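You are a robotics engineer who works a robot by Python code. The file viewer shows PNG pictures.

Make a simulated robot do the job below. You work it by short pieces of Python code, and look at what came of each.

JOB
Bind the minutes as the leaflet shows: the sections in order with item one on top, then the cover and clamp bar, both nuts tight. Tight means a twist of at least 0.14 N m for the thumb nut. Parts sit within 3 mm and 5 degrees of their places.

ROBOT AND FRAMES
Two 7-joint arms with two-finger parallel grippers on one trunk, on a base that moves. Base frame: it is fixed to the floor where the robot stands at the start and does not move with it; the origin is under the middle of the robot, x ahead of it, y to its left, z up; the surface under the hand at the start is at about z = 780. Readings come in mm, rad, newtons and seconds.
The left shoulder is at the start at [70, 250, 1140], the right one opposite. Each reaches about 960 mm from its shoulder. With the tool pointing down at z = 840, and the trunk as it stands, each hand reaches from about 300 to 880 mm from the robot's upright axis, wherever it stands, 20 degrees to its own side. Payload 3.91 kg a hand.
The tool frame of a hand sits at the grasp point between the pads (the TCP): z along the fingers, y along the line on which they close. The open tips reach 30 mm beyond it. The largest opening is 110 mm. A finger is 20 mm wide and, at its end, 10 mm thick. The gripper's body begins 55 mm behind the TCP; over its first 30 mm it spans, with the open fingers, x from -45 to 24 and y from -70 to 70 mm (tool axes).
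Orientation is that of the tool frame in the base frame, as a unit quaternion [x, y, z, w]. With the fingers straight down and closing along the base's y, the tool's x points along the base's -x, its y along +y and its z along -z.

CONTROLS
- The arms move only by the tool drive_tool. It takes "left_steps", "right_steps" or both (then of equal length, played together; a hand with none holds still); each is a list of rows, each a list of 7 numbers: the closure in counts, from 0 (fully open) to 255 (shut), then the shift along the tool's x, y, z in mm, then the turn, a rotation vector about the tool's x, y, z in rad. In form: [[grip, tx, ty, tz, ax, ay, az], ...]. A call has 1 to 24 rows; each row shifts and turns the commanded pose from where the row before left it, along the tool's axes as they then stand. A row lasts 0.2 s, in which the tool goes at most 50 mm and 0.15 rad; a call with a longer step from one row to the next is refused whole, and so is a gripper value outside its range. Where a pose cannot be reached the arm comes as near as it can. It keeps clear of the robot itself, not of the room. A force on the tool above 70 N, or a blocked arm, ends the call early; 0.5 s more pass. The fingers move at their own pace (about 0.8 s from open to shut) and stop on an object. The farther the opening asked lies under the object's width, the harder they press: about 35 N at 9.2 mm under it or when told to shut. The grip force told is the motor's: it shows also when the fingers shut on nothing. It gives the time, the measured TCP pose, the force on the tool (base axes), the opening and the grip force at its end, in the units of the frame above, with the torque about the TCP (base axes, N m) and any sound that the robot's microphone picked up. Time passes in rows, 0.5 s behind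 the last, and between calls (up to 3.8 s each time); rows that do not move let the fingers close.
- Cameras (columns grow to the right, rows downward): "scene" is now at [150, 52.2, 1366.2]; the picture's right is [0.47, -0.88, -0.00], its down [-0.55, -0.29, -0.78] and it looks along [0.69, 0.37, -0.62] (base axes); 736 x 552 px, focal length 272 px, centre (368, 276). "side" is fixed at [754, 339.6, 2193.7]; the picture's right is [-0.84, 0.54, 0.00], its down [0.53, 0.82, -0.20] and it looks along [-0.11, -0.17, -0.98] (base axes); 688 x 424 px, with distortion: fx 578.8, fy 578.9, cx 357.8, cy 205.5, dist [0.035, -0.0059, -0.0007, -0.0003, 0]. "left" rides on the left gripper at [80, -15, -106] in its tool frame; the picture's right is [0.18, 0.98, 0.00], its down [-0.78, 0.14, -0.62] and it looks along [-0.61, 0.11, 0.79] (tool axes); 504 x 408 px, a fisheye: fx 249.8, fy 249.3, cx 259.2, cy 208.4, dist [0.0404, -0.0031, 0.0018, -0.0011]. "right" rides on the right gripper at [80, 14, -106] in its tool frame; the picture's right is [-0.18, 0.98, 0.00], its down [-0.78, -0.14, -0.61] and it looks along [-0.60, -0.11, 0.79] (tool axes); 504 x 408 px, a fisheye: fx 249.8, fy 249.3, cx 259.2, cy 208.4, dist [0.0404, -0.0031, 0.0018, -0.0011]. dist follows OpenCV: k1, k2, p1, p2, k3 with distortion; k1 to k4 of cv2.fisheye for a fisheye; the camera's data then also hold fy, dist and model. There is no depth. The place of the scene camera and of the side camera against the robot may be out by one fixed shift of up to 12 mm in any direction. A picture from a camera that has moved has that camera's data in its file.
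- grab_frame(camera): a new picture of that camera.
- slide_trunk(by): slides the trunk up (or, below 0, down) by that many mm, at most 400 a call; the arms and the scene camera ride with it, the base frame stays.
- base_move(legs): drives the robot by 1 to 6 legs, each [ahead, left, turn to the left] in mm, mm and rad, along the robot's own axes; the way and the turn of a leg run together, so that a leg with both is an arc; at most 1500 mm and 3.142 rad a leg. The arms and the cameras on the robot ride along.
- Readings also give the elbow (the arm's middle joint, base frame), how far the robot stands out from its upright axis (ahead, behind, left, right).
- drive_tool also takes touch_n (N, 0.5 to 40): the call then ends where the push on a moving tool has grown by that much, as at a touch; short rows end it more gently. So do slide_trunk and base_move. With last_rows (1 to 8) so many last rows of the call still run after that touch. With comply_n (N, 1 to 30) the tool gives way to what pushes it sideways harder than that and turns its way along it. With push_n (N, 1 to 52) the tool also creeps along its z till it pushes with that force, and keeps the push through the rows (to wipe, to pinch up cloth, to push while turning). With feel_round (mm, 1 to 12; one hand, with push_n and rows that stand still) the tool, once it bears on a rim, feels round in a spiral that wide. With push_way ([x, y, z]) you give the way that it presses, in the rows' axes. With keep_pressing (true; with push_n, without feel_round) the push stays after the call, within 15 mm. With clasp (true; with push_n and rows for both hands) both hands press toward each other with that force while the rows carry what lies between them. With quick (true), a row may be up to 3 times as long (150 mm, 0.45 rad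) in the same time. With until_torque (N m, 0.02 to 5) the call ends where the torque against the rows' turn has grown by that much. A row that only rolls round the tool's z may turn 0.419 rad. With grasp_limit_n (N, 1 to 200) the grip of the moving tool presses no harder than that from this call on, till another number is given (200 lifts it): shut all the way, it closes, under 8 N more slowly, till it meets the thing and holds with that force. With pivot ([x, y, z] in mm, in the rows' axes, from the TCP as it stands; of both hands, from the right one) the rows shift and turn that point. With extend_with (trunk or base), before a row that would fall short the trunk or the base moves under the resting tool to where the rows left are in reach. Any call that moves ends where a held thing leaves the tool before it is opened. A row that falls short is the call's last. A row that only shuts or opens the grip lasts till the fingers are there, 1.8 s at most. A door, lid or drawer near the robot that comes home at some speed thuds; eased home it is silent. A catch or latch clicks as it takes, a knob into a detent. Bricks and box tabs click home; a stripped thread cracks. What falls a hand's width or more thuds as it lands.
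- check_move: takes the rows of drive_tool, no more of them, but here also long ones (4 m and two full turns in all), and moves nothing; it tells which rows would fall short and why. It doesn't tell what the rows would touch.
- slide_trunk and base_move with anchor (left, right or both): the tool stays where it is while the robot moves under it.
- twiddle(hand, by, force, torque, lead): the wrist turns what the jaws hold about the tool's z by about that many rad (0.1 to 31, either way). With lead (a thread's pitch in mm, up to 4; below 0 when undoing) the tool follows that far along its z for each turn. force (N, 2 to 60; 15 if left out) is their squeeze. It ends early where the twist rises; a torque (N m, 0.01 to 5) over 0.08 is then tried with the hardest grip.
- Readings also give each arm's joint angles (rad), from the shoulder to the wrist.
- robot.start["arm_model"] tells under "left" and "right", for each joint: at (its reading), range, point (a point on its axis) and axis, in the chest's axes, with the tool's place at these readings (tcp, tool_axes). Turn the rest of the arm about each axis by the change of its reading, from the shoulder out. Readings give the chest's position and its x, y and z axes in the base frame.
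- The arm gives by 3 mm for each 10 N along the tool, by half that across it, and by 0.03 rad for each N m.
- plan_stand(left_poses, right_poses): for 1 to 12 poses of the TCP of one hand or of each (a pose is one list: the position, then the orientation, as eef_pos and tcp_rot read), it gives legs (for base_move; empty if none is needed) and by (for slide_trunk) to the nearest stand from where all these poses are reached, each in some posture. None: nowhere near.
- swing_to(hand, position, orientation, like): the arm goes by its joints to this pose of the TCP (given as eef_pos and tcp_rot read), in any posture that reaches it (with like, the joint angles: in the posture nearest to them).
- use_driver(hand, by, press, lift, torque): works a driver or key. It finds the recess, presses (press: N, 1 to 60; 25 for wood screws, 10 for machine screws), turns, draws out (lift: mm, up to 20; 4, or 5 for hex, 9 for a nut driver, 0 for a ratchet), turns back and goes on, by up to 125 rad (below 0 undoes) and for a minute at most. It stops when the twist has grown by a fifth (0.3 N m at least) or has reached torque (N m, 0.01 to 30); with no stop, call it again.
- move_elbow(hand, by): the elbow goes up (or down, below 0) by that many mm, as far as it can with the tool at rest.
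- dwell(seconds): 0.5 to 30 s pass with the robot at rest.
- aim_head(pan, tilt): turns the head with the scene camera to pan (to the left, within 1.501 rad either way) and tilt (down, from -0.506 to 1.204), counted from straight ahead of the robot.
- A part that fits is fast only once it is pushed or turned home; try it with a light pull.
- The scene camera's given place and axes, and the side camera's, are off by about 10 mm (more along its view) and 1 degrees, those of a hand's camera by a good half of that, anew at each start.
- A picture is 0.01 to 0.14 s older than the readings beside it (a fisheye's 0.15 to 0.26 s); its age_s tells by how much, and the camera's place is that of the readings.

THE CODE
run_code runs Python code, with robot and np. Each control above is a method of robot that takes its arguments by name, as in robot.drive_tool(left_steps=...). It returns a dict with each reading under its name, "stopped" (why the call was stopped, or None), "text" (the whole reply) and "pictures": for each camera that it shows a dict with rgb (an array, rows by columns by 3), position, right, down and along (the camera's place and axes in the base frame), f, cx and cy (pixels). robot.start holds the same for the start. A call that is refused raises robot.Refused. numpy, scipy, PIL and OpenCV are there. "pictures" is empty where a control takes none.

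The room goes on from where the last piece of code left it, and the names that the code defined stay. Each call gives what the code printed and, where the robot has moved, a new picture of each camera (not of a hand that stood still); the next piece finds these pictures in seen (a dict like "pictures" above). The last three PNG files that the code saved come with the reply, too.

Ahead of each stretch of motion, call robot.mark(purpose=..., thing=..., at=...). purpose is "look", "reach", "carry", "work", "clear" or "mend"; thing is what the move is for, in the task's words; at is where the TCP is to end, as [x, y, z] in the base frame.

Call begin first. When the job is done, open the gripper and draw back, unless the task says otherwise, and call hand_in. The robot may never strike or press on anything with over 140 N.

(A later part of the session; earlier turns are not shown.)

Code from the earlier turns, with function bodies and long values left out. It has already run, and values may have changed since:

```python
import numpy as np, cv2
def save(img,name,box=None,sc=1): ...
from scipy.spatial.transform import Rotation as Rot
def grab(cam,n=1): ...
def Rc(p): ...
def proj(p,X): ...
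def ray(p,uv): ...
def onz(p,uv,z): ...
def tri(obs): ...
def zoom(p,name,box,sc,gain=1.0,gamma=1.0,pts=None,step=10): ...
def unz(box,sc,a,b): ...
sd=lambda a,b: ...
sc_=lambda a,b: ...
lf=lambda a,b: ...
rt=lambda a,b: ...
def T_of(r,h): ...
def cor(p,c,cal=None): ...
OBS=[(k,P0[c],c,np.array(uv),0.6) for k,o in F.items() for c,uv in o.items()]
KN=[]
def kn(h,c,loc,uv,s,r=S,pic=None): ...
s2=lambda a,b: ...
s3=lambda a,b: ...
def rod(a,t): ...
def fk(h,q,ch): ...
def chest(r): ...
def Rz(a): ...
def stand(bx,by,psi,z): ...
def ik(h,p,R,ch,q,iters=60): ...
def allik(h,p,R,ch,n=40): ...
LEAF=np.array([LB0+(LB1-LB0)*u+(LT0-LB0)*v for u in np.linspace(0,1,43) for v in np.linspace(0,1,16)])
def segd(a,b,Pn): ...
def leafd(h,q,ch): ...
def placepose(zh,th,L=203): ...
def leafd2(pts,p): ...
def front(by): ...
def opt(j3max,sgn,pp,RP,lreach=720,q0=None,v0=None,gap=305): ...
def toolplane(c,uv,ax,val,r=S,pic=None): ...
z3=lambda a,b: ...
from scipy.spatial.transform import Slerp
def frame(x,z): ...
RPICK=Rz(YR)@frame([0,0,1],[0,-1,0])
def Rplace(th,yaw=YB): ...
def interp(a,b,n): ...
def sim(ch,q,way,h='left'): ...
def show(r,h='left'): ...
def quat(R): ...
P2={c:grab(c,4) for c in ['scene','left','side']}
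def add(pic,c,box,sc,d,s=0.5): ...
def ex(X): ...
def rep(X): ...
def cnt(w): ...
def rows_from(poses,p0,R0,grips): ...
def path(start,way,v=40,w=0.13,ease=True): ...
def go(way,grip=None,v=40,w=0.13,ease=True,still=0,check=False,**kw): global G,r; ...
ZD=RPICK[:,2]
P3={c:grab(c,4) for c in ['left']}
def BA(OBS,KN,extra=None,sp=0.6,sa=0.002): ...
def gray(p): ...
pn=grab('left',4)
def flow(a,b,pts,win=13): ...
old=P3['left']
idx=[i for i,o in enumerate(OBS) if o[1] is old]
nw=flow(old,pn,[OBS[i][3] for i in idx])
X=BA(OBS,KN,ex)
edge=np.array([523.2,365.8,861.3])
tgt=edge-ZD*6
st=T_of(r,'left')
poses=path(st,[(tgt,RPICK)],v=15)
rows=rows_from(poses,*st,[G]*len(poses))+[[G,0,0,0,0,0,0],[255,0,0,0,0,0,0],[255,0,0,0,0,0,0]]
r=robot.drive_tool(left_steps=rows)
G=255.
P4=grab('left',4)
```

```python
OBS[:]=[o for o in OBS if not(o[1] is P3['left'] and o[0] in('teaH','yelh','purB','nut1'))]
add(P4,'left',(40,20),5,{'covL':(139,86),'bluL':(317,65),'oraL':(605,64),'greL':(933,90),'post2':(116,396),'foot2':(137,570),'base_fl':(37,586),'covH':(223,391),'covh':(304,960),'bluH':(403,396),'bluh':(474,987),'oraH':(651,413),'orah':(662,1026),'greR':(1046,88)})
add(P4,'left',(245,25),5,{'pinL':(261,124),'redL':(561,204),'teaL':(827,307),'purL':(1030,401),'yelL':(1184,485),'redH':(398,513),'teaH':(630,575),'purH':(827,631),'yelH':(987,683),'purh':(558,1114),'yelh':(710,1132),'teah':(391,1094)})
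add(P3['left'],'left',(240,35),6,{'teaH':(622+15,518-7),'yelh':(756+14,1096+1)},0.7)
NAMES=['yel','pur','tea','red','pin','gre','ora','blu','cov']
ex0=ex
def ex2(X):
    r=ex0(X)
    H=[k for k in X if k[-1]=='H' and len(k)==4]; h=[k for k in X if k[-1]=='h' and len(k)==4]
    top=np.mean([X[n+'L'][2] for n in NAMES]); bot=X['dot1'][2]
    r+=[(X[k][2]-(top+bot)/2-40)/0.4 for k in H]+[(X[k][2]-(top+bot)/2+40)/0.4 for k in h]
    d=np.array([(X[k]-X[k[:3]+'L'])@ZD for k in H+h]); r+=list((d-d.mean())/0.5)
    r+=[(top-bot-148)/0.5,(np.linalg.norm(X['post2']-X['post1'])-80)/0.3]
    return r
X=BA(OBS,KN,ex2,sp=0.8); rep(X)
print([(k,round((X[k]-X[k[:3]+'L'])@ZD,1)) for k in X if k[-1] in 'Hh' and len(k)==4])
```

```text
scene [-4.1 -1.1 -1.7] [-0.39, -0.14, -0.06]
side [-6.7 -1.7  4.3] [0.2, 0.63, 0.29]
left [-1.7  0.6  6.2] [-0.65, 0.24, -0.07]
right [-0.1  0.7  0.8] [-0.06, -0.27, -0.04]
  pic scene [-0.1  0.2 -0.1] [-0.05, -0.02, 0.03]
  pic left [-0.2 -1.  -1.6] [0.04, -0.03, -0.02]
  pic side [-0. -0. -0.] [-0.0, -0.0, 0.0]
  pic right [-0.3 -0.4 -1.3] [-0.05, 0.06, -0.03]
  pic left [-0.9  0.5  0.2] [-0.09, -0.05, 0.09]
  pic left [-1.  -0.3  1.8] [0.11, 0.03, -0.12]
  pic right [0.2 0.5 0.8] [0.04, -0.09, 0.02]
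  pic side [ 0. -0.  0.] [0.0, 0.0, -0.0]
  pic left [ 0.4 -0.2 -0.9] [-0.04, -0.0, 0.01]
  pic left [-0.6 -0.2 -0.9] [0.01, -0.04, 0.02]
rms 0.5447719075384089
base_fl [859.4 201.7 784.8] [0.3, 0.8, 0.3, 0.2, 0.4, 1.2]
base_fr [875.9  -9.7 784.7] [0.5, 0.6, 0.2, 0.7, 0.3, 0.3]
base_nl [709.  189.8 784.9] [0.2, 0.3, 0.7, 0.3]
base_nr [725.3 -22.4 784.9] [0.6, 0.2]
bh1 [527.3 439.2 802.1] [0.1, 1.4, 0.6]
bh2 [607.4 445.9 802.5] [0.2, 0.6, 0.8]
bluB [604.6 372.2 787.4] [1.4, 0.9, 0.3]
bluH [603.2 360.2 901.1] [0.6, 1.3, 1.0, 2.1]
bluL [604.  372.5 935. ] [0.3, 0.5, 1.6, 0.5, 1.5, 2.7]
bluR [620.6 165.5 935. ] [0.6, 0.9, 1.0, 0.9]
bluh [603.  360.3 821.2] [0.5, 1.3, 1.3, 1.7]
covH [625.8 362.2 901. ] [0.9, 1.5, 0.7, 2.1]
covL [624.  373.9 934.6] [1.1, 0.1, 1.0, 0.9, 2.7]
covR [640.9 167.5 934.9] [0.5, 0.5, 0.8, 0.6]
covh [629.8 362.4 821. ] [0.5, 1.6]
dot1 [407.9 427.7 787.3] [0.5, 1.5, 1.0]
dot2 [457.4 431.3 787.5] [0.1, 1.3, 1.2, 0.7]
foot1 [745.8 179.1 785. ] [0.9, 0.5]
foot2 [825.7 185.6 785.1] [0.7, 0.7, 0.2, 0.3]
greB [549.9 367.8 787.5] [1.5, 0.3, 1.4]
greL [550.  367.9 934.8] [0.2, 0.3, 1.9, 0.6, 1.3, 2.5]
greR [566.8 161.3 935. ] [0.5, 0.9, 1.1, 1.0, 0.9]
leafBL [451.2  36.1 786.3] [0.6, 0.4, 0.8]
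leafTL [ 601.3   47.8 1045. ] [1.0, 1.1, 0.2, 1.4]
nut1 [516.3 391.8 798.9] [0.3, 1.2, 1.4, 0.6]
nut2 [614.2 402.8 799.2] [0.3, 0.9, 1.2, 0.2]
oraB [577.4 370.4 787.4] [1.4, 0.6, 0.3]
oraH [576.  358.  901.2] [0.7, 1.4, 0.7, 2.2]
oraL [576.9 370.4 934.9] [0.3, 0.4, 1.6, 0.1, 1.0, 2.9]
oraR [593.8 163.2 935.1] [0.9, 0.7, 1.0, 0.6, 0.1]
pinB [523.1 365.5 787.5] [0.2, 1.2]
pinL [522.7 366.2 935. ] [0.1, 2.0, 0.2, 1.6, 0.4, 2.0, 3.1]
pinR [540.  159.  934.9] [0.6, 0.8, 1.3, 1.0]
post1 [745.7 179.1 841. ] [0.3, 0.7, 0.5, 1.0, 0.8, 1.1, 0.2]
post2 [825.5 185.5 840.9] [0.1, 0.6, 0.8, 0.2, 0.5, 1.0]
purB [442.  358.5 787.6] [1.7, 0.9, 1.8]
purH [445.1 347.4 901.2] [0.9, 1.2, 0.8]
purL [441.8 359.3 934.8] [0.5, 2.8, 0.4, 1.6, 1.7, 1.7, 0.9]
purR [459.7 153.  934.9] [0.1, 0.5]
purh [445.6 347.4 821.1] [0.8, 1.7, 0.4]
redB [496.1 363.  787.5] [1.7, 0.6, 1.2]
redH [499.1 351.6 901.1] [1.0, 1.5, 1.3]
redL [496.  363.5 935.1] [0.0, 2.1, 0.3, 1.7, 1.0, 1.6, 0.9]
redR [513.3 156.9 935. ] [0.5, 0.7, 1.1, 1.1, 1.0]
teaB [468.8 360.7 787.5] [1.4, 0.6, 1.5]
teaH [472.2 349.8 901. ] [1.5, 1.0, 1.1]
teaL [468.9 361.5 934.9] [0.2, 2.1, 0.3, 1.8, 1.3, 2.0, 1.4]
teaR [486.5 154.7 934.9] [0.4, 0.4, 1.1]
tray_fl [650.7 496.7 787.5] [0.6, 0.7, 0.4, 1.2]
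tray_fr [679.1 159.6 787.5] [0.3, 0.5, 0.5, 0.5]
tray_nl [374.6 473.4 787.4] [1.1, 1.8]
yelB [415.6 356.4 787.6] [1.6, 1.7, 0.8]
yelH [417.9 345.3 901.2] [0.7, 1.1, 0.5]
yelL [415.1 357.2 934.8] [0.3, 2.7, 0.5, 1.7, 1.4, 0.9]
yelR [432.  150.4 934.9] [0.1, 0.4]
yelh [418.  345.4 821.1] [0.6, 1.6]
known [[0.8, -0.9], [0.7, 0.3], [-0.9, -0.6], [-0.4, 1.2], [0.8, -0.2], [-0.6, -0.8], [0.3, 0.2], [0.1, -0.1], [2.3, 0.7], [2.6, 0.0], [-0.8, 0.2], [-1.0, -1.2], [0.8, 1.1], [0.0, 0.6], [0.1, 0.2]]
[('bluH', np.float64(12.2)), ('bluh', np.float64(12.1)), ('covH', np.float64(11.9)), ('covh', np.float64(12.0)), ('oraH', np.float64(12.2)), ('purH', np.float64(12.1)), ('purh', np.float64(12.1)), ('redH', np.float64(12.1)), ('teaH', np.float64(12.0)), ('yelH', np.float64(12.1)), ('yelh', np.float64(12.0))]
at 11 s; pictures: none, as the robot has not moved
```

```python
print(cor(P4,'left')['position'])
YR=np.radians(4.75)
RACK=np.array([X[n+'L']+ZD*a-[0,0,b] for n in NAMES for a in np.linspace(0,210,8) for b in (-0,20,40,60,100,140)])
def clear(q,ch):
    p,R,pts,_=fk('left',q,ch); e,w=pts[3],pts[5]; e2=pts[4]
    dr=min(segd(e,w,RACK),segd(e2,w,RACK))-43
    L=np.array([e+(w-e)*t for t in np.linspace(0,1,12)]); rad=np.linspace(55,40,12)
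    dx=np.maximum(0,394-0.085*(L[:,1]+238)-L[:,0]); dt=(np.hypot(dx,np.maximum(0,L[:,2]-782))-rad).min()
    dw=813+0.08*(e[0]-307)-e[1]-60
    return np.array([dr,dt,dw])
def sim(ch,q,way,verbose=True):
    cur=fk('left',q,ch)[:2]; ok=True
    for nm,p,R in way:
        lo=np.ones(3)*1e9
        for a in interp(cur,(np.array(p,float),R),10):
            q2=ik('left',a[0],a[1],ch,q,100)
            if q2 is None: print('  fail on way to',nm); return None
            q=q2; lo=np.minimum(lo,clear(q,ch))
        cur=(np.array(p,float),R); pts=fk('left',q,ch)[2]
        if verbose: print('  ',nm,np.round(q,2).tolist(),'elbow',pts[3].round(),'clear',lo.round())
    return q
RH=Rot.from_matrix(RPICK); 
def Rroll(f,th=0.15): return Slerp([0,1],Rot.from_matrix([RPICK,Rplace(th)]))(f).as_matrix()
def cyc(x,y): return [('pick',[x,y,861],RPICK),('lift',[x,y,1040],RPICK),('mid',[680,320,1035],Rroll(.5)),('over',[770,215,930],Rplace(0.15)),('place',[784,200,835],Rplace(0.15)),('back',[776,300,900],Rplace(0.15)),('out',[690,440,900],Rroll(.4))]
qn=np.array(r['left_joint angles'])
for st in [(52,19,0,1140),(46,120,-0.2,1140),(42,170,-0.26,1140),(42,170,-0.1,1140)]:
    ch=stand(*st); print(st)
    q=qn.copy()
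    for t in np.linspace(0,1,8)[1:]: q=ik('left',np.array([523,371,1040.]),RPICK,stand(*(np.array([52,19,0,1140])*(1-t)+np.array(st)*t)),q,100)
    sim(ch,q,cyc(523,371)[1:]+[('pre',[437,430,865],RPICK)]+cyc(442,365)[:5])
```

```text
[527.9 472.  936.1]
(52, 19, 0, 1140)
   lift [0.04, 1.25, -0.06, 1.86, -0.34, 1.19, -1.48] elbow [ 148.  650. 1015.] clear [178. 196.  91.]
   mid [0.8, 0.97, -0.66, 1.49, -0.59, 1.2, -0.56] elbow [303. 594. 989.] clear [136. 153.  94.]
   over [0.99, 0.67, -0.97, 1.13, -0.65, 1.17, 0.05] elbow [400. 504. 972.] clear [ 27. 135. 166.]
   place [0.93, 0.52, -0.98, 0.88, -0.66, 1.24, -0.14] elbow [414. 457. 939.] clear [ -2.  41. 260.]
   back [0.98, 0.69, -0.95, 0.92, -0.62, 1.37, -0.07] elbow [395. 512. 974.] clear [  6.  48. 248.]
   out [0.72, 0.9, -0.66, 1.01, -0.56, 1.55, -1.05] elbow [305. 577. 960.] clear [ 91.  89. 176.]
   pre [-0.4, 1.39, -0.2, 1.71, -0.13, 1.33, -2.14] elbow [ 111.  663. 1064.] clear [203.  43.  74.]
   pick [-0.28, 1.3, -0.28, 1.83, -0.23, 1.17, -2.05] elbow [ 110.  654. 1027.] clear [153.  39.  75.]
   lift [-0.17, 1.98, -0.47, 2.07, 0.45, 1.23, -2.37] elbow [ 165.  640. 1289.] clear [153.  57.  70.]
   mid [-0.99, 2.38, 0.26, 1.49, 0.81, 1.31, -1.53] elbow [ 377.  541. 1288.] clear [137. 219. 100.]
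  fail on way to over
(46, 120, -0.2, 1140)
   lift [-0.54, 1.17, 0.5, 2.12, -0.41, 0.96, -1.44] elbow [ 179.  729. 1006.] clear [178. 187.  14.]
   mid [0.6, 1.19, -0.59, 1.74, -0.47, 0.9, -0.6] elbow [ 339.  692. 1020.] clear [137. 183.   9.]
   over [0.89, 0.85, -0.96, 1.38, -0.6, 0.9, 0.08] elbow [439. 594. 977.] clear [ 54. 136.  72.]
   place [0.81, 0.71, -0.96, 1.16, -0.59, 0.97, -0.1] elbow [445. 551. 935.] clear [ 35.  41. 173.]
   back [0.82, 0.92, -0.91, 1.25, -0.53, 1.08, -0.04] elbow [417. 616. 976.] clear [ 42.  48. 146.]
   out [0.36, 1.15, -0.52, 1.38, -0.36, 1.23, -1.12] elbow [312. 692. 988.] clear [120.  89.  61.]
   pre [-0.53, 1.78, -0.57, 1.96, 0.46, 1.19, -2.82] elbow [ 292.  728. 1195.] clear [210.  43.   5.]
   pick [-0.54, 1.6, -0.39, 2.06, 0.32, 0.95, -2.67] elbow [ 262.  741. 1136.] clear [153.  39.   9.]
   lift [-0.18, 2.21, -0.71, 2.32, 0.77, 1.2, -2.79] elbow [ 283.  663. 1364.] clear [153.  57.  16.]
   mid [-0.78, 2.41, -0.05, 1.74, 1.06, 1.25, -1.76] elbow [ 436.  570. 1339.] clear [137. 219.  91.]
  fail on way to over
(42, 170, -0.26, 1140)
   lift [-0.58, 1.16, 0.51, 2.2, -0.44, 0.83, -1.42] elbow [ 204.  771. 1006.] clear [178. 183. -26.]
   mid [0.58, 1.22, -0.61, 1.82, -0.47, 0.78, -0.6] elbow [ 362.  729. 1027.] clear [137. 190. -28.]
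   over [0.89, 0.87, -0.99, 1.42, -0.59, 0.8, 0.09] elbow [460. 625. 980.] clear [ 63. 136.  38.]
   place [0.8, 0.73, -0.98, 1.21, -0.57, 0.87, -0.09] elbow [463. 582. 935.] clear [ 47.  41. 144.]
   back [0.8, 0.95, -0.92, 1.33, -0.51, 0.97, -0.04] elbow [434. 653. 979.] clear [ 54.  48. 110.]
   out [0.27, 1.2, -0.49, 1.49, -0.3, 1.1, -1.16] elbow [325. 737. 998.] clear [128.  89.  17.]
   pre [-1.1, 1.18, 0.4, 2.06, -0.16, 0.98, -2.21] elbow [ 153.  786. 1059.] clear [210.  43. -46.]
   pick [-0.82, 1.24, 0.09, 2.13, -0.13, 0.79, -2.26] elbow [ 194.  782. 1040.] clear [153.  39. -45.]
   lift [-1.15, 1.14, 0.9, 2.41, -0.26, 0.75, -1.65] elbow [ 139.  787. 1067.] clear [153.  57. -48.]
   mid [-1.12, 1.87, 0.78, 1.82, 0.36, 0.75, -1.27] elbow [ 393.  727. 1187.] clear [137. 219. -48.]
  fail on way to over
(42, 170, -0.1, 1140)
   lift [0.12, 1.2, -0.2, 2.12, -0.47, 0.8, -1.38] elbow [211. 780. 998.] clear [178. 176. -34.]
   mid [0.83, 0.96, -0.78, 1.7, -0.65, 0.85, -0.47] elbow [355. 712. 989.] clear [137. 149. -29.]
   over [1.01, 0.63, -1.09, 1.26, -0.64, 0.87, 0.11] elbow [446. 605. 973.] clear [ 57. 136.  54.]
   place [0.93, 0.49, -1.07, 1.02, -0.62, 0.95, -0.09] elbow [447. 557. 933.] clear [ 37.  41. 163.]
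   back [0.95, 0.71, -1.03, 1.17, -0.58, 1.03, -0.01] elbow [423. 633. 968.] clear [ 45.  48. 129.]
   out [0.58, 0.97, -0.67, 1.39, -0.52, 1.16, -1.01] elbow [312. 719. 952.] clear [124.  89.  34.]
   pre [-0.48, 1.26, -0.13, 2.01, -0.24, 0.95, -2.08] elbow [ 135.  796. 1022.] clear [210.  43. -56.]
   pick [-0.24, 1.15, -0.35, 2.08, -0.39, 0.8, -1.96] elbow [151. 777. 973.] clear [153.  39. -55.]
   lift [-0.61, 1.41, 0.33, 2.34, -0.15, 0.68, -1.74] elbow [ 160.  809. 1085.] clear [153.  57. -68.]
   mid [-1.02, 2.33, 0.48, 1.7, 0.84, 0.95, -1.58] elbow [ 413.  671. 1274.] clear [137. 219. -61.]
  fail on way to over
at 11 s; pictures: none, as the robot has not moved
```

```python
def swivel(q,ch,dirn,step=0.05,n=40):
    p,R=fk('left',q,ch)[:2]; out=[q]; v0=None
    for i in range(n):
        a,Ra,pts,axs=fk('left',q,ch); J=np.vstack([np.cross(axs,a-pts).T/300,axs.T]); v=np.linalg.svd(J)[2][-1]
        if v0 is None:
            v=v*np.sign((fk('left',q+1e-3*v,ch)[2][3]-pts[3])[2])*dirn
        else: v=v*np.sign(v@v0)
        v0=v; q=ik('left',p,R,ch,q+step*v)
        if q is None: break
        out.append(q)
    return out
def family(p,R,ch,q):
    q=ik('left',np.array(p,float),R,ch,q,200); return swivel(q,ch,-1)[::-1]+swivel(q,ch,1)[1:]
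QP=[0.85,0.7,-0.96,1.1,-0.6,1.0,-0.1]; QK=[0,1.0,-0.2,1.8,-0.5,1.1,-1.75]
def withz(p,R,ch,q,z):
    fam=family(p,R,ch,q); return min(fam,key=lambda q:abs(fk('left',q,ch)[2][3][2]-z)+1e3*(q[1]>1.5))
for st in [(50,60,-0.15,1140),(50,60,-0.3,1140),(48,90,-0.1,1140),(48,90,-0.2,1140),(46,120,-0.1,1140)]:
    ch=stand(*st); fam=family([784,200,835],Rplace(.15),ch,QP); c=[clear(q,ch)[0] for q in fam]; i=np.argmax(c)
    print(st,'best',round(c[i]),fk('left',fam[i],ch)[2][3].round())
    for x,y in((417,363),(604,378)):
        q=withz([x,y,861],RPICK,ch,QK,915); print('  start',np.round(q,2).tolist(),fk('left',q,ch)[2][3].round(),clear(q,ch).round()); sim(ch,q,cyc(x,y)[1:5])
zoom(seen['side'],'a.png',(430,180,688,400),4,gamma=0.6,step=20)
```

```text
(50, 60, -0.15, 1140) best 30 [ 467.  525. 1027.]
  start [-0.7, 0.79, 0.4, 2.0, -0.68, 1.29, -1.69] [ 39. 608. 917.] [153.  39. 123.]
   lift [-0.78, 0.9, 0.83, 2.26, -0.5, 1.2, -1.32] elbow [ 49. 640. 963.] clear [153.  57.  92.]
   mid [-0.85, 2.1, 0.28, 1.65, 0.63, 1.11, -1.46] elbow [ 374.  612. 1263.] clear [137. 190.  54.]
  fail on way to over
  start [-0.01, 0.98, -0.12, 1.54, -0.56, 1.29, -1.69] [225. 622. 916.] [153.  39. 125.]
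   lift [-0.0, 1.2, 0.06, 1.77, -0.41, 1.17, -1.42] elbow [233. 664. 997.] clear [152.  57.  83.]
   mid [0.55, 1.15, -0.48, 1.65, -0.51, 1.06, -0.59] elbow [ 315.  640. 1006.] clear [137. 169.  83.]
   over [0.85, 0.84, -0.86, 1.31, -0.65, 1.04, 0.09] elbow [416. 549. 967.] clear [ 40. 130. 122.]
   place [0.79, 0.7, -0.87, 1.09, -0.66, 1.1, -0.09] elbow [425. 507. 929.] clear [ 18.  41. 216.]
(50, 60, -0.3, 1140) best 37 [ 516.  510. 1105.]
  start [-0.86, 0.59, 0.64, 2.02, -0.7, 1.39, -1.69] [ 35. 573. 917.] [153.  39. 158.]
   lift [-0.96, 0.69, 1.07, 2.28, -0.47, 1.29, -1.33] elbow [ 42. 606. 963.] clear [153.  57. 126.]
   mid [-0.81, 1.58, 0.56, 1.74, 0.04, 0.98, -1.03] elbow [ 330.  655. 1139.] clear [137. 189.  78.]
  fail on way to over
  start [-0.37, 0.93, 0.28, 1.6, -0.57, 1.33, -1.7] [224. 610. 917.] [153.  39. 136.]
   lift [-0.5, 1.09, 0.64, 1.84, -0.46, 1.23, -1.37] elbow [230. 644. 979.] clear [152.  57. 103.]
   mid [-0.38, 1.62, 0.09, 1.74, 0.09, 0.98, -1.08] elbow [ 334.  653. 1153.] clear [137. 164.  92.]
  fail on way to over
(48, 90, -0.1, 1140) best 33 [ 470.  533. 1026.]
  start [-0.59, 0.86, 0.23, 2.04, -0.68, 1.18, -1.69] [ 48. 651. 916.] [153.  39.  82.]
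   lift [-0.67, 1.0, 0.65, 2.3, -0.52, 1.07, -1.33] elbow [ 62. 686. 970.] clear [153.  57.  47.]
   mid [0.72, 1.06, -0.66, 1.65, -0.56, 1.01, -0.55] elbow [325. 660. 999.] clear [137. 162.  20.]
   over [0.95, 0.74, -0.99, 1.27, -0.63, 1.0, 0.08] elbow [423. 565. 973.] clear [ 45. 136. 102.]
   place [0.88, 0.6, -0.99, 1.04, -0.63, 1.06, -0.1] elbow [431. 519. 934.] clear [ 22.  41. 201.]
  start [0.16, 0.97, -0.33, 1.56, -0.55, 1.21, -1.69] [231. 652. 915.] [153.  39.  95.]
   lift [0.27, 1.17, -0.22, 1.79, -0.44, 1.1, -1.4] elbow [242. 691. 991.] clear [152.  57.  57.]
   mid [0.72, 1.06, -0.65, 1.65, -0.56, 1.01, -0.55] elbow [325. 660. 997.] clear [137. 158.  59.]
   over [0.94, 0.74, -0.98, 1.27, -0.63, 1.0, 0.08] elbow [423. 564. 971.] clear [ 44. 134. 103.]
   place [0.87, 0.6, -0.98, 1.04, -0.63, 1.06, -0.1] elbow [430. 519. 933.] clear [ 22.  41. 202.]
(48, 90, -0.2, 1140) best 39 [ 479.  546. 1030.]
  start [-0.75, 0.75, 0.42, 2.06, -0.7, 1.23, -1.69] [ 43. 631. 917.] [153.  39. 101.]
   lift [-0.84, 0.86, 0.86, 2.33, -0.52, 1.13, -1.32] elbow [ 56. 664. 963.] clear [153.  57.  69.]
   mid [-0.84, 1.99, 0.35, 1.72, 0.54, 1.0, -1.41] elbow [ 375.  650. 1241.] clear [137. 188.  33.]
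  fail on way to over
  start [-0.1, 0.97, -0.05, 1.61, -0.57, 1.23, -1.69] [230. 646. 914.] [153.  39. 101.]
   lift [-0.14, 1.19, 0.19, 1.84, -0.42, 1.1, -1.42] elbow [240. 689. 996.] clear [152.  57.  59.]
   mid [0.48, 1.2, -0.45, 1.72, -0.48, 0.98, -0.6] elbow [ 326.  667. 1015.] clear [137. 176.  58.]
   over [0.82, 0.87, -0.85, 1.37, -0.64, 0.97, 0.1] elbow [427. 573. 968.] clear [ 47. 131.  96.]
   place [0.76, 0.73, -0.86, 1.16, -0.64, 1.03, -0.08] elbow [434. 531. 928.] clear [ 27.  41. 193.]
(46, 120, -0.1, 1140) best 39 [ 479.  546. 1031.]
  start [-0.55, 0.87, 0.14, 2.08, -0.71, 1.09, -1.68] [ 57. 681. 912.] [153.  39.  52.]
   lift [-0.62, 1.03, 0.55, 2.34, -0.55, 0.97, -1.32] elbow [ 78. 721. 972.] clear [153.  57.  14.]
   mid [0.75, 1.02, -0.69, 1.67, -0.6, 0.95, -0.51] elbow [335. 680. 992.] clear [137. 155.  -5.]
   over [0.96, 0.7, -1.01, 1.28, -0.65, 0.95, 0.1] elbow [431. 580. 970.] clear [ 49. 133.  84.]
   place [0.89, 0.56, -1.01, 1.04, -0.64, 1.02, -0.09] elbow [436. 534. 931.] clear [ 28.  41. 187.]
  start [0.2, 0.96, -0.4, 1.6, -0.55, 1.14, -1.69] [238. 678. 913.] [153.  39.  69.]
   lift [0.35, 1.15, -0.31, 1.83, -0.47, 1.02, -1.38] elbow [252. 716. 989.] clear [152.  57.  32.]
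   mid [0.77, 1.03, -0.72, 1.67, -0.58, 0.94, -0.53] elbow [336. 682. 997.] clear [137. 155.  35.]
   over [0.98, 0.71, -1.04, 1.28, -0.62, 0.94, 0.08] elbow [432. 582. 975.] clear [ 50. 136.  82.]
   place [0.9, 0.57, -1.04, 1.04, -0.61, 1.01, -0.1] elbow [438. 536. 935.] clear [ 29.  41. 185.]
at 11 s; pictures: a.png
```

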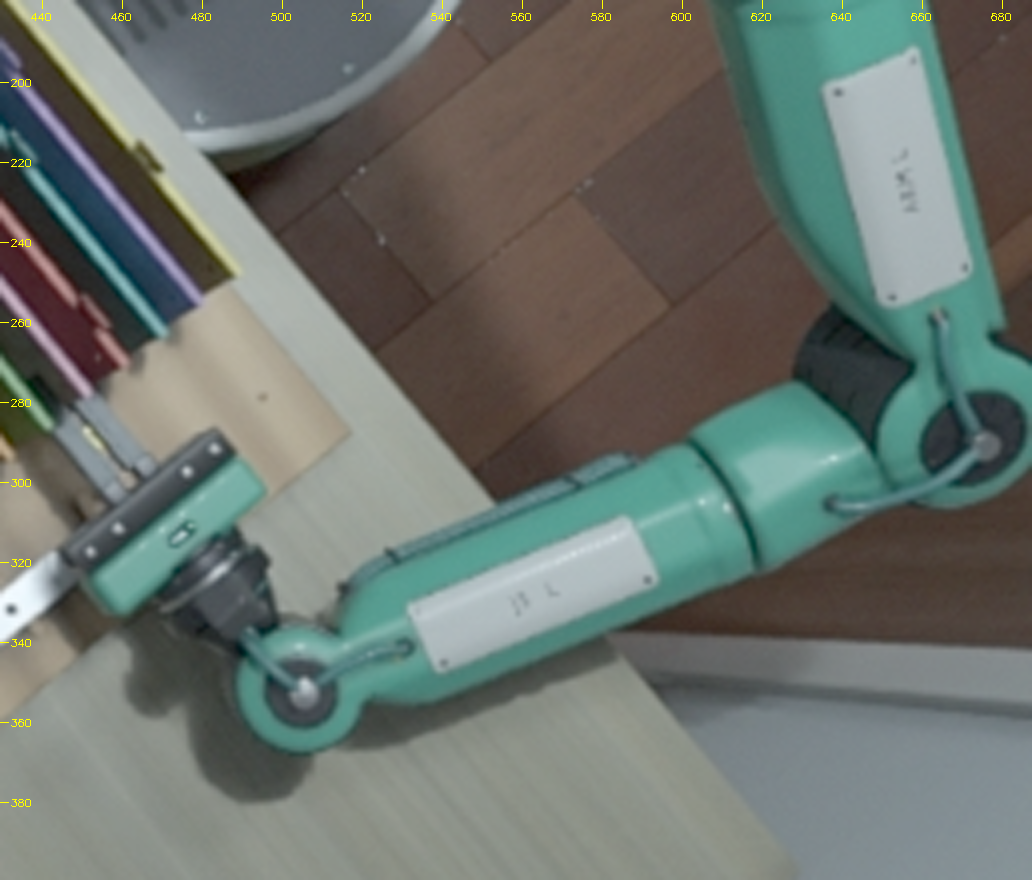

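```python
p,R=T_of(r,'left')
robot.mark(purpose='carry',thing='section item 8',at=[784,200,855])
go([(p+[0,0,30],R),(p+[0,0,180],R)],v=38,still=1)
R5=r; P5=grab('left',4)
n=flow(P4,P5,[[297,49.5],[271,41]]); 
zoom(P5,'a.png',(200,0,340,210),5,gamma=0.6)
```

```text
t 12.3 stop None p [ 523.2  371.7 1042. ] F [0.4, -0.3, -0.8] T [0.12, 0.02, -0.01] w 4.2 34.7
   q [0.042, 1.251, -0.037, 1.873, -0.347, 1.189, -1.468] elb [145.2, 649.4, 1010.6] chest [54.5, 21.7, 1139.9] []
   rows 7 err [0.5 0.7 2.2] [0.23, -0.1, 0.11]
at 12 s; pictures: scene, left, side, a.png
```

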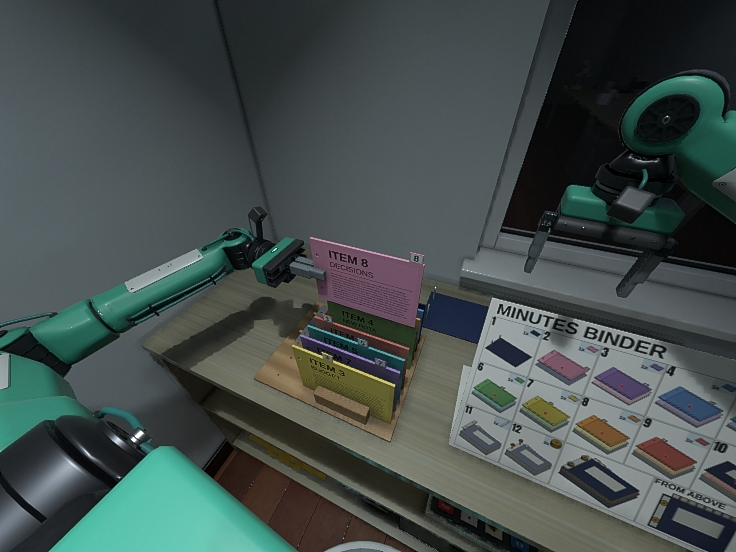

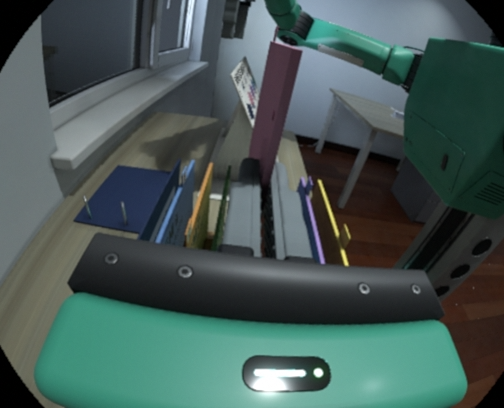

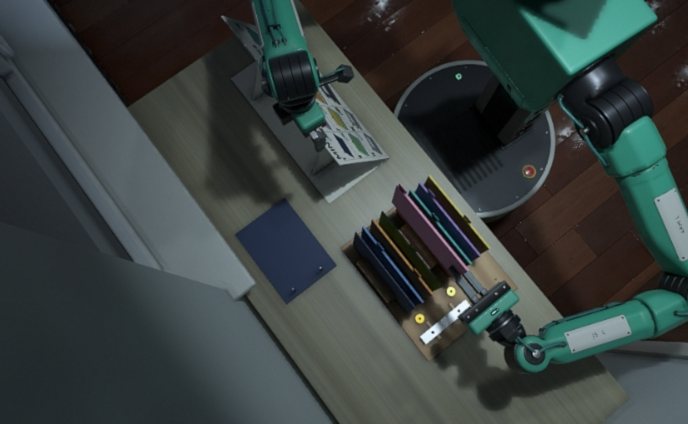

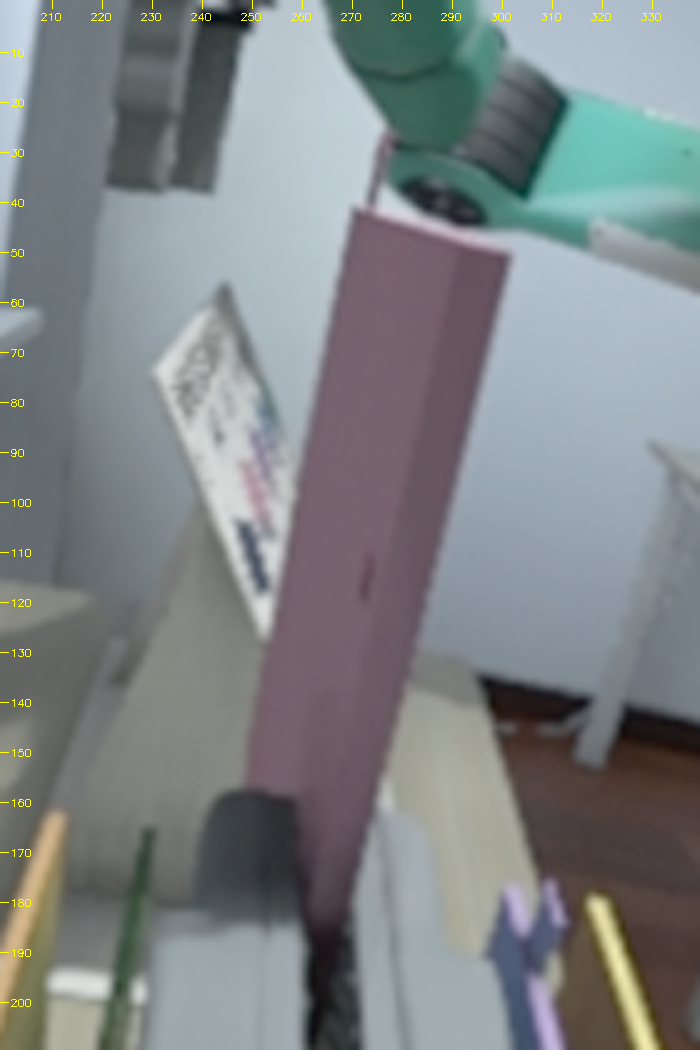

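```python
robot.mark(purpose='carry',thing='section item 8',at=[784,200,860])
r=robot.base_move(legs=[[-1,85,-0.1]]); show(r); print(r['robot x, y, heading'],r['right_eef_pos'])
YB=np.arctan2(*(X['post2']-X['post1'])[[1,0]]); print(np.degrees(YB),np.degrees(np.arctan2(*(X['base_fl']-X['base_nl'])[[1,0]])),np.degrees(np.arctan2((X['base_fr']-X['base_fl'])[0],-(X['base_fr']-X['base_fl'])[1])))
YB=np.radians(4.5); PM=(X['post1']+X['post2'])/2; print(PM)
def Rplace(th,yaw=None): return Rz(YB if yaw is None else yaw)@frame([1,0,0],[0,-np.cos(th),-np.sin(th)])
HL=np.array([0.7,-2.5,17.7])
def holepose(dz,th,off=(0,0),yaw=None):
    R=Rplace(th,yaw); return PM+Rz(YB)@[off[0],off[1],dz]-R@HL,R
def simp(poses):
    q=np.array(r['left_joint angles']); ch=chest(r); p0,R0=T_of(r,'left'); pf,Rf=fk('left',q,ch)[:2]; lo=np.ones(3)*1e9; cur=(pf,Rf); ls=1e9
    for p,R in poses:
        nx=(p+pf-p0,R@R0.T@Rf)
        for a in interp(cur,nx,3):
            q=ik('left',a[0],a[1],ch,q,100)
            if q is None: print('fail at',p); return
            lo=np.minimum(lo,clear(q,ch))
        cur=nx
    print('end q',np.round(q,2).tolist(),'elbow',fk('left',q,ch)[2][3].round(),'clear rack/table/wall',lo.round())
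    return q
SH=np.array([[x,0,z] for x in np.linspace(-74,86,9) for z in np.linspace(6,216,11)]); SH=SH[(SH[:,0]<80)|(SH[:,2]>25)]
GB=np.array([[x,y,z] for x in(-45,-10,24) for y in(-55,0,55) for z in(-55,-100)]+[[x,y,z] for x in(80,110) for y in(-35,5) for z in(-95,-135)]+[[x,y,z] for x in(-10,10) for y in(-18,18) for z in(30,0,-30)])
RK2=np.array([X[n+'L']+ZD*a+[0,0,b] for n in NAMES for a in np.linspace(0,210,22) for b in ((12,0,-30,-60,-90,-120) if (n!='cov' and a>10) else (0,-30,-60,-90,-120))])
from scipy.spatial import cKDTree
TR=cKDTree(RK2); TL=cKDTree(LEAF)
def roomclear(poses,sheet=True):
    out=[]
    for p,R in poses:
        W=(np.vstack([SH,GB]) if sheet else GB)@R.T+p
        sill=W[(W[:,1]<150)&(W[:,2]<885)&(W[:,2]>780)]
        out.append([TR.query(W)[0].min(),TL.query(W)[0].min(),(933-0.085*(W[:,1]-140)-W[:,0]).min(),(889-0.085*(sill[:,1]-133)-sill[:,0]).min() if len(sill) else 99,W[:,2].min()])
    return np.array(out)
TH=np.radians(9)
hov=holepose(14,TH)
way=[([690,345,1035],Rroll(.55,TH)),([762,240,950],Rplace(TH)),hov]
poses=go(way,check=True); simp(poses); print(roomclear(poses).round().T)
```

```text
t 13.8 stop None p [ 561.9  406.2 1039.6] F [0.0, -0.4, -1.0] T [0.08, 0.02, 0.0] w 4.2 35.2
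   q [0.04, 1.25, -0.037, 1.871, -0.347, 1.189, -1.47] elb [213.6, 716.9, 1016.5] chest [58.2, 105.2, 1139.5] []
[56.0, 100.1, -0.101] [617.7, -21.6, 1133.0]
4.533881330046636 4.503766815754178 4.483499589652017
[785.6 182.3 840.9]
19 every row is in reach
end q [0.87, 0.64, -0.96, 1.17, -0.69, 1.0, -0.0] elbow [432. 542. 935.] clear rack/table/wall [26. 72. 26.]
[[ 18.  19.  18.  20.  17.  21.  28.  35.  40.  44.  45.  46.  46.  47.  50.  56.  63.  68.  71.]
 [143. 136. 131. 129. 128. 128. 124. 120. 117. 113. 111. 112. 119. 129. 141. 156. 175. 195. 204.]
 [274. 257. 237. 214. 193. 172. 152. 134. 117. 101.  87.  76.  67.  60.  54.  47.  41.  35.  33.]
 [ 99.  99.  99.  99.  99.  99.  99.  99.  99.  99.  99.  99.  99.  99.  99.  99.  22.  16.  14.]
 [965. 965. 964. 964. 964. 964. 965. 967. 968. 965. 959. 950. 940. 926. 910. 890. 861. 828. 814.]]
at 14 s; pictures: scene, right, left, side
```

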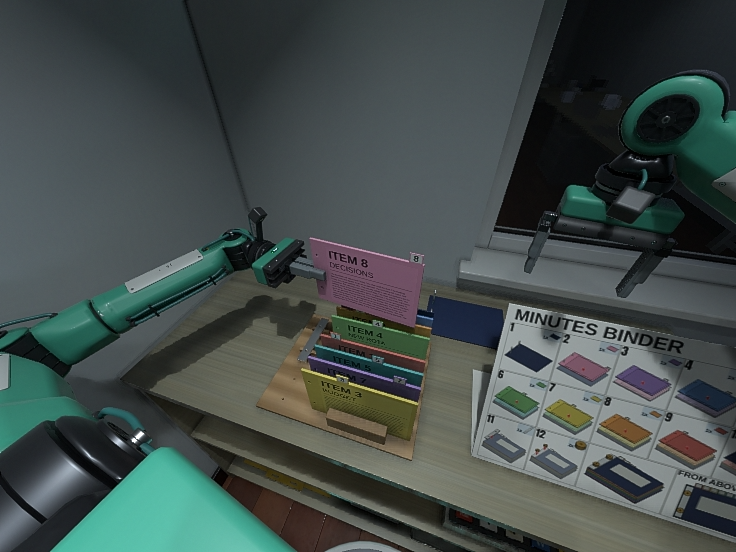

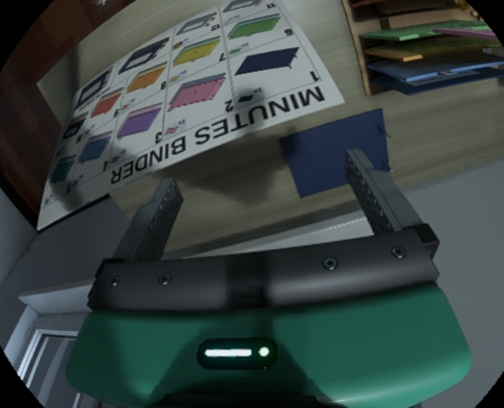

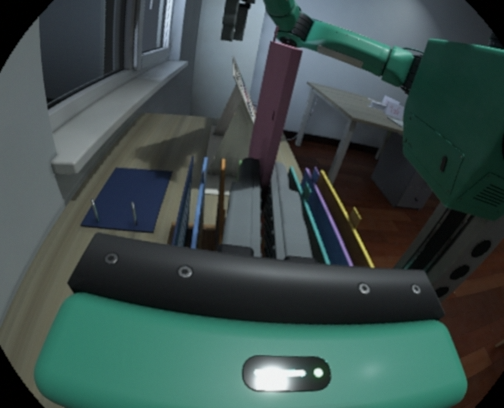

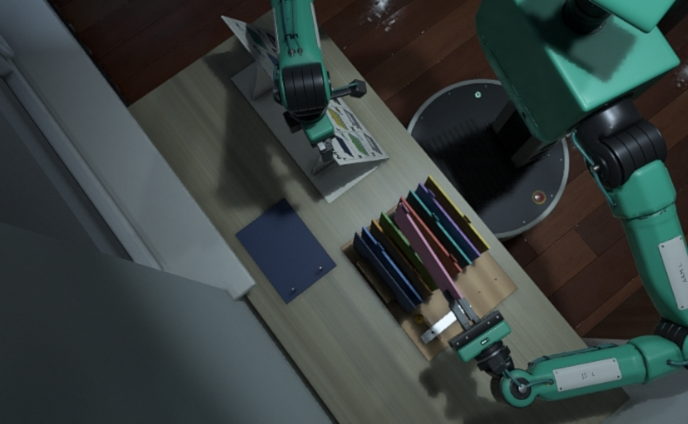

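```python
hov=holepose(10,TH)
robot.mark(purpose='carry',thing='section item 8',at=hov[0].tolist())
go([([690,345,1038],Rroll(.55,TH)),([762,240,950],Rplace(TH)),hov],still=2)
def look(n=4): return {c:grab(c,n) for c in ['left','right','side']}
R6=r; P6=look()
def marks(pic,c,rr):
    p,R=T_of(rr,'left'); W=[p+R@(HL+[s,0,0]) for s in(-40,40)]+[X['post1'],X['post2']]
    return proj(cor(pic,c),W)
print(marks(P6['left'],'left',r))
zoom(P6['left'],'a.png',(180,20,340,230),5,gamma=0.6)
zoom(P6['side'],'b.png',(228,190,345,312),9,gamma=0.8)
zoom(P6['right'],'c.png',(280,85,430,205),7,gamma=0.7)
```

```text
t 18.8 stop None p [780.8 196.9 857.7] F [-0.2, -0.3, -1.4] T [0.11, -0.03, -0.04] w 4.2 34.8
   q [0.857, 0.639, -0.941, 1.18, -0.703, 0.998, -0.002] elb [428.1, 542.2, 932.1] chest [60.3, 103.4, 1140.0] []
   rows 21 err [-2.8 -2.4  1.5] [0.17, 0.06, -0.03]
[[246.5 232.5]
 [271.2 113.5]
 [229.4 227.2]
 [248.2 103.7]]
at 19 s; pictures: scene, left, side, a.png, b.png, c.png
```

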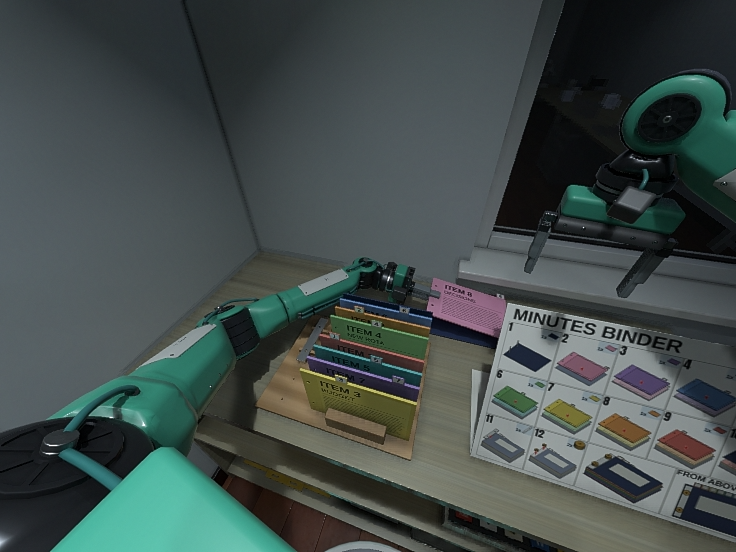

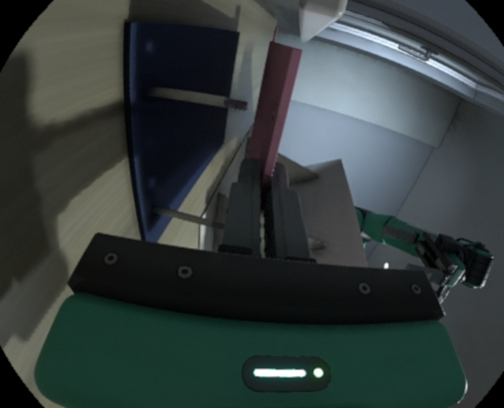

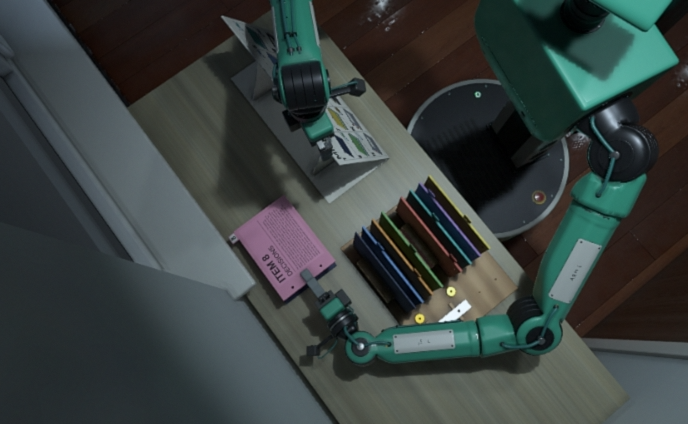

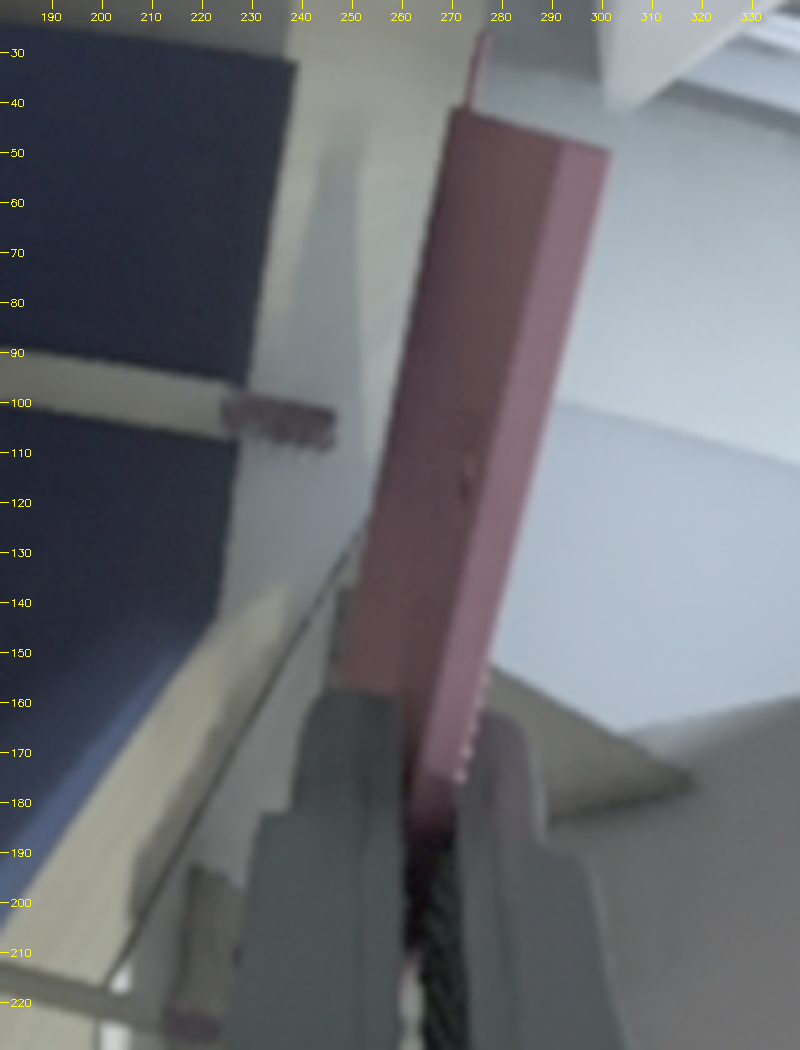

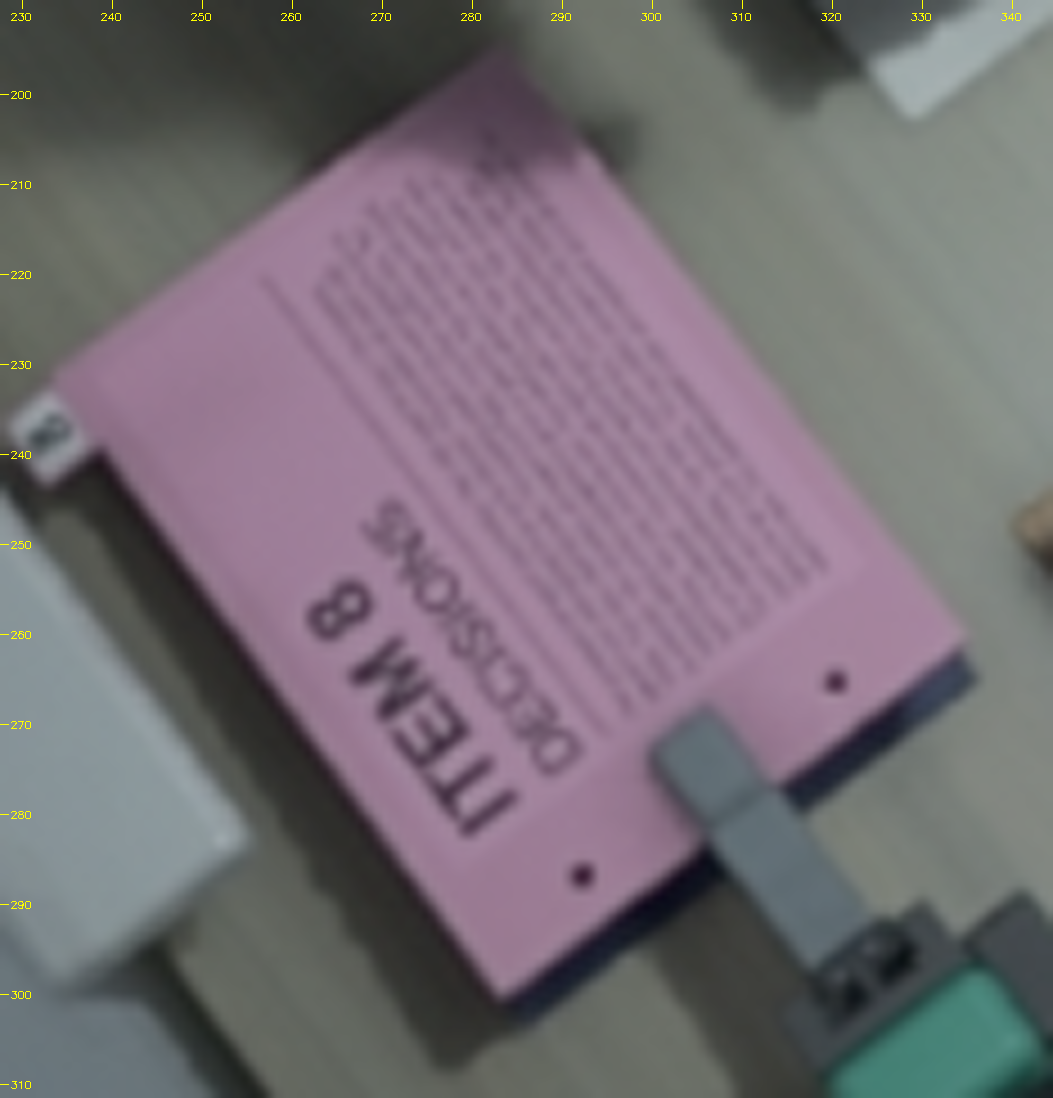

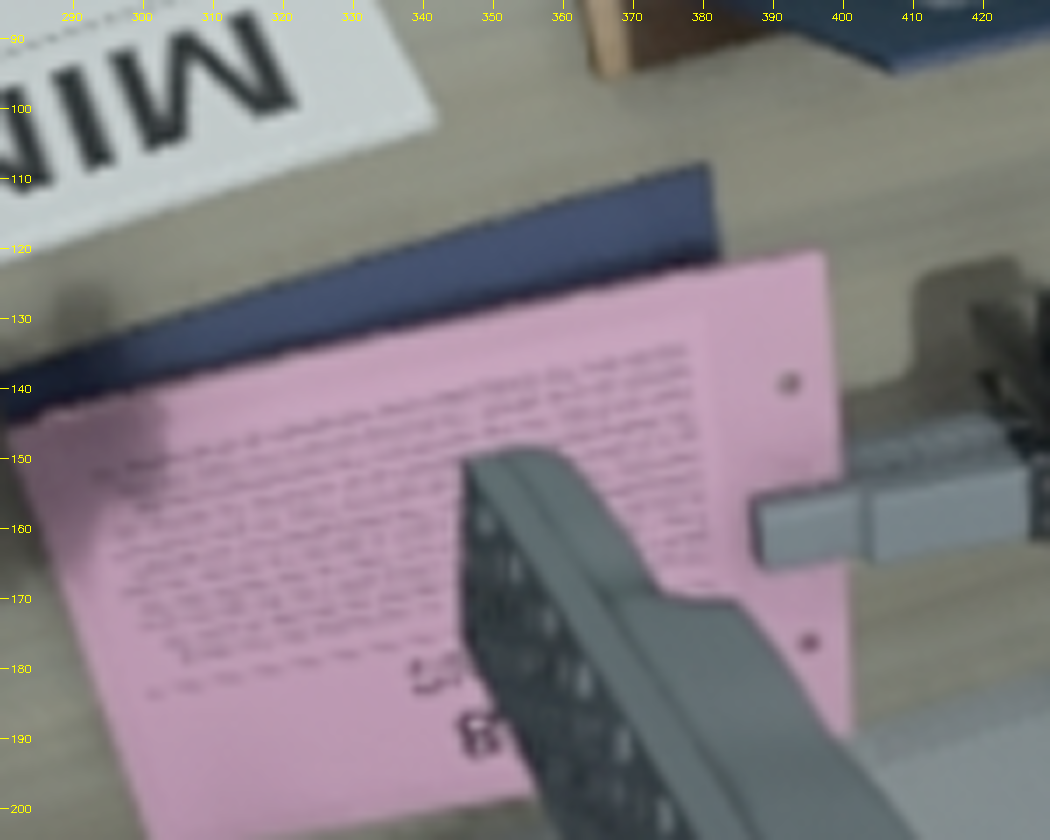

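```python
def blob(pic,uv,rad=2.6,sign=-1,ch=None):
    im=pic['rgb'].astype(float); im=im.mean(2) if ch is None else im[:,:,ch]
    uv=np.array(uv,float)
    for it in range(4):
        u0,v0=np.round(uv).astype(int); k=int(rad+2); yy,xx=np.mgrid[v0-k:v0+k+1,u0-k:u0+k+1]; w=im[v0-k:v0+k+1,u0-k:u0+k+1]
        d=np.hypot(xx-uv[0],yy-uv[1]); bg=np.median(w[(d>rad)&(d<rad+1.5)]); a=np.clip(sign*(w-bg),0,None)*(d<rad); a=np.clip(a-0.15*a.max(),0,None)
        uv=np.array([(a*xx).sum(),(a*yy).sum()])/a.sum()
    return uv
BF=lambda W:(np.array(W)-PM)@Rz(YB)
zb=lambda a,b:unz((228,190),9,a,b)
cs=cor(P6['side'],'side'); cr=cor(P6['right'],'right'); cl=cor(P6['left'],'left')
tp=[blob(P2['side'],zb(832,699),2.0,1),blob(P2['side'],zb(584,890),2.0,1)]; print('side tips',[BF(onz(cs,u,840.9)) for u in tp])
p,R=T_of(r,'left'); HT=[p+R@(HL+[s,5,0]) for s in(-40,40)]; print('kin top holes',[BF(h) for h in HT])
hs=[blob(P6['side'],zb(836,682)),blob(P6['side'],zb(582,876))]; print('side holes',[BF(onz(cs,u,h[2]-1)) for u,h in zip(hs,HT)])
hr=[blob(P6['right'],unz((280,85),7,789,383)),blob(P6['right'],unz((280,85),7,809,642))]; print('right holes',[BF(onz(cr,u,h[2])) for u,h in zip(hr,HT)])
print('tri',[BF(tri([(cs,a),(cr,b)])[0]) for a,b in zip(hs,hr)])
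zoom(P6['left'],'a.png',(110,10,310,250),5,gain=1.6,gamma=0.6)
print('hole in tool',toolplane('left',(273.1,114.8),1,-2.5,r,cl),toolplane('left',(273.1,114.8),2,17.7,r,cl),'corner',toolplane('left',(292,48),2,5.7,r,cl),toolplane('left',(302,50),2,5.7,r,cl),'far corner',toolplane('left',(270,40.5),2,215.7,r,cl))
```

```text
side tips [array([-39.8,  -0.5,  -0. ]), array([39.7, -0.5, -0. ])]
kin top holes [array([-42.9,  -2.9,  16.5]), array([37.1, -3. , 16.4])]
side holes [array([-42.8,  -1.8,  15.5]), array([37.5, -1.8, 15.4])]
right holes [array([-42.5,  -0.8,  16.5]), array([37.2, -0.8, 16.4])]
tri [array([-42.9,  -1.4,  17.5]), array([37.2, -1.3, 16.8])]
hole in tool [42.8 -2.5  8.7] [40.2 -1.5 17.7] corner [73.4 -1.2  5.7] [73.5  2.9  5.7] far corner [ 74.   -1.  215.7]
at 19 s; pictures: a.png
```

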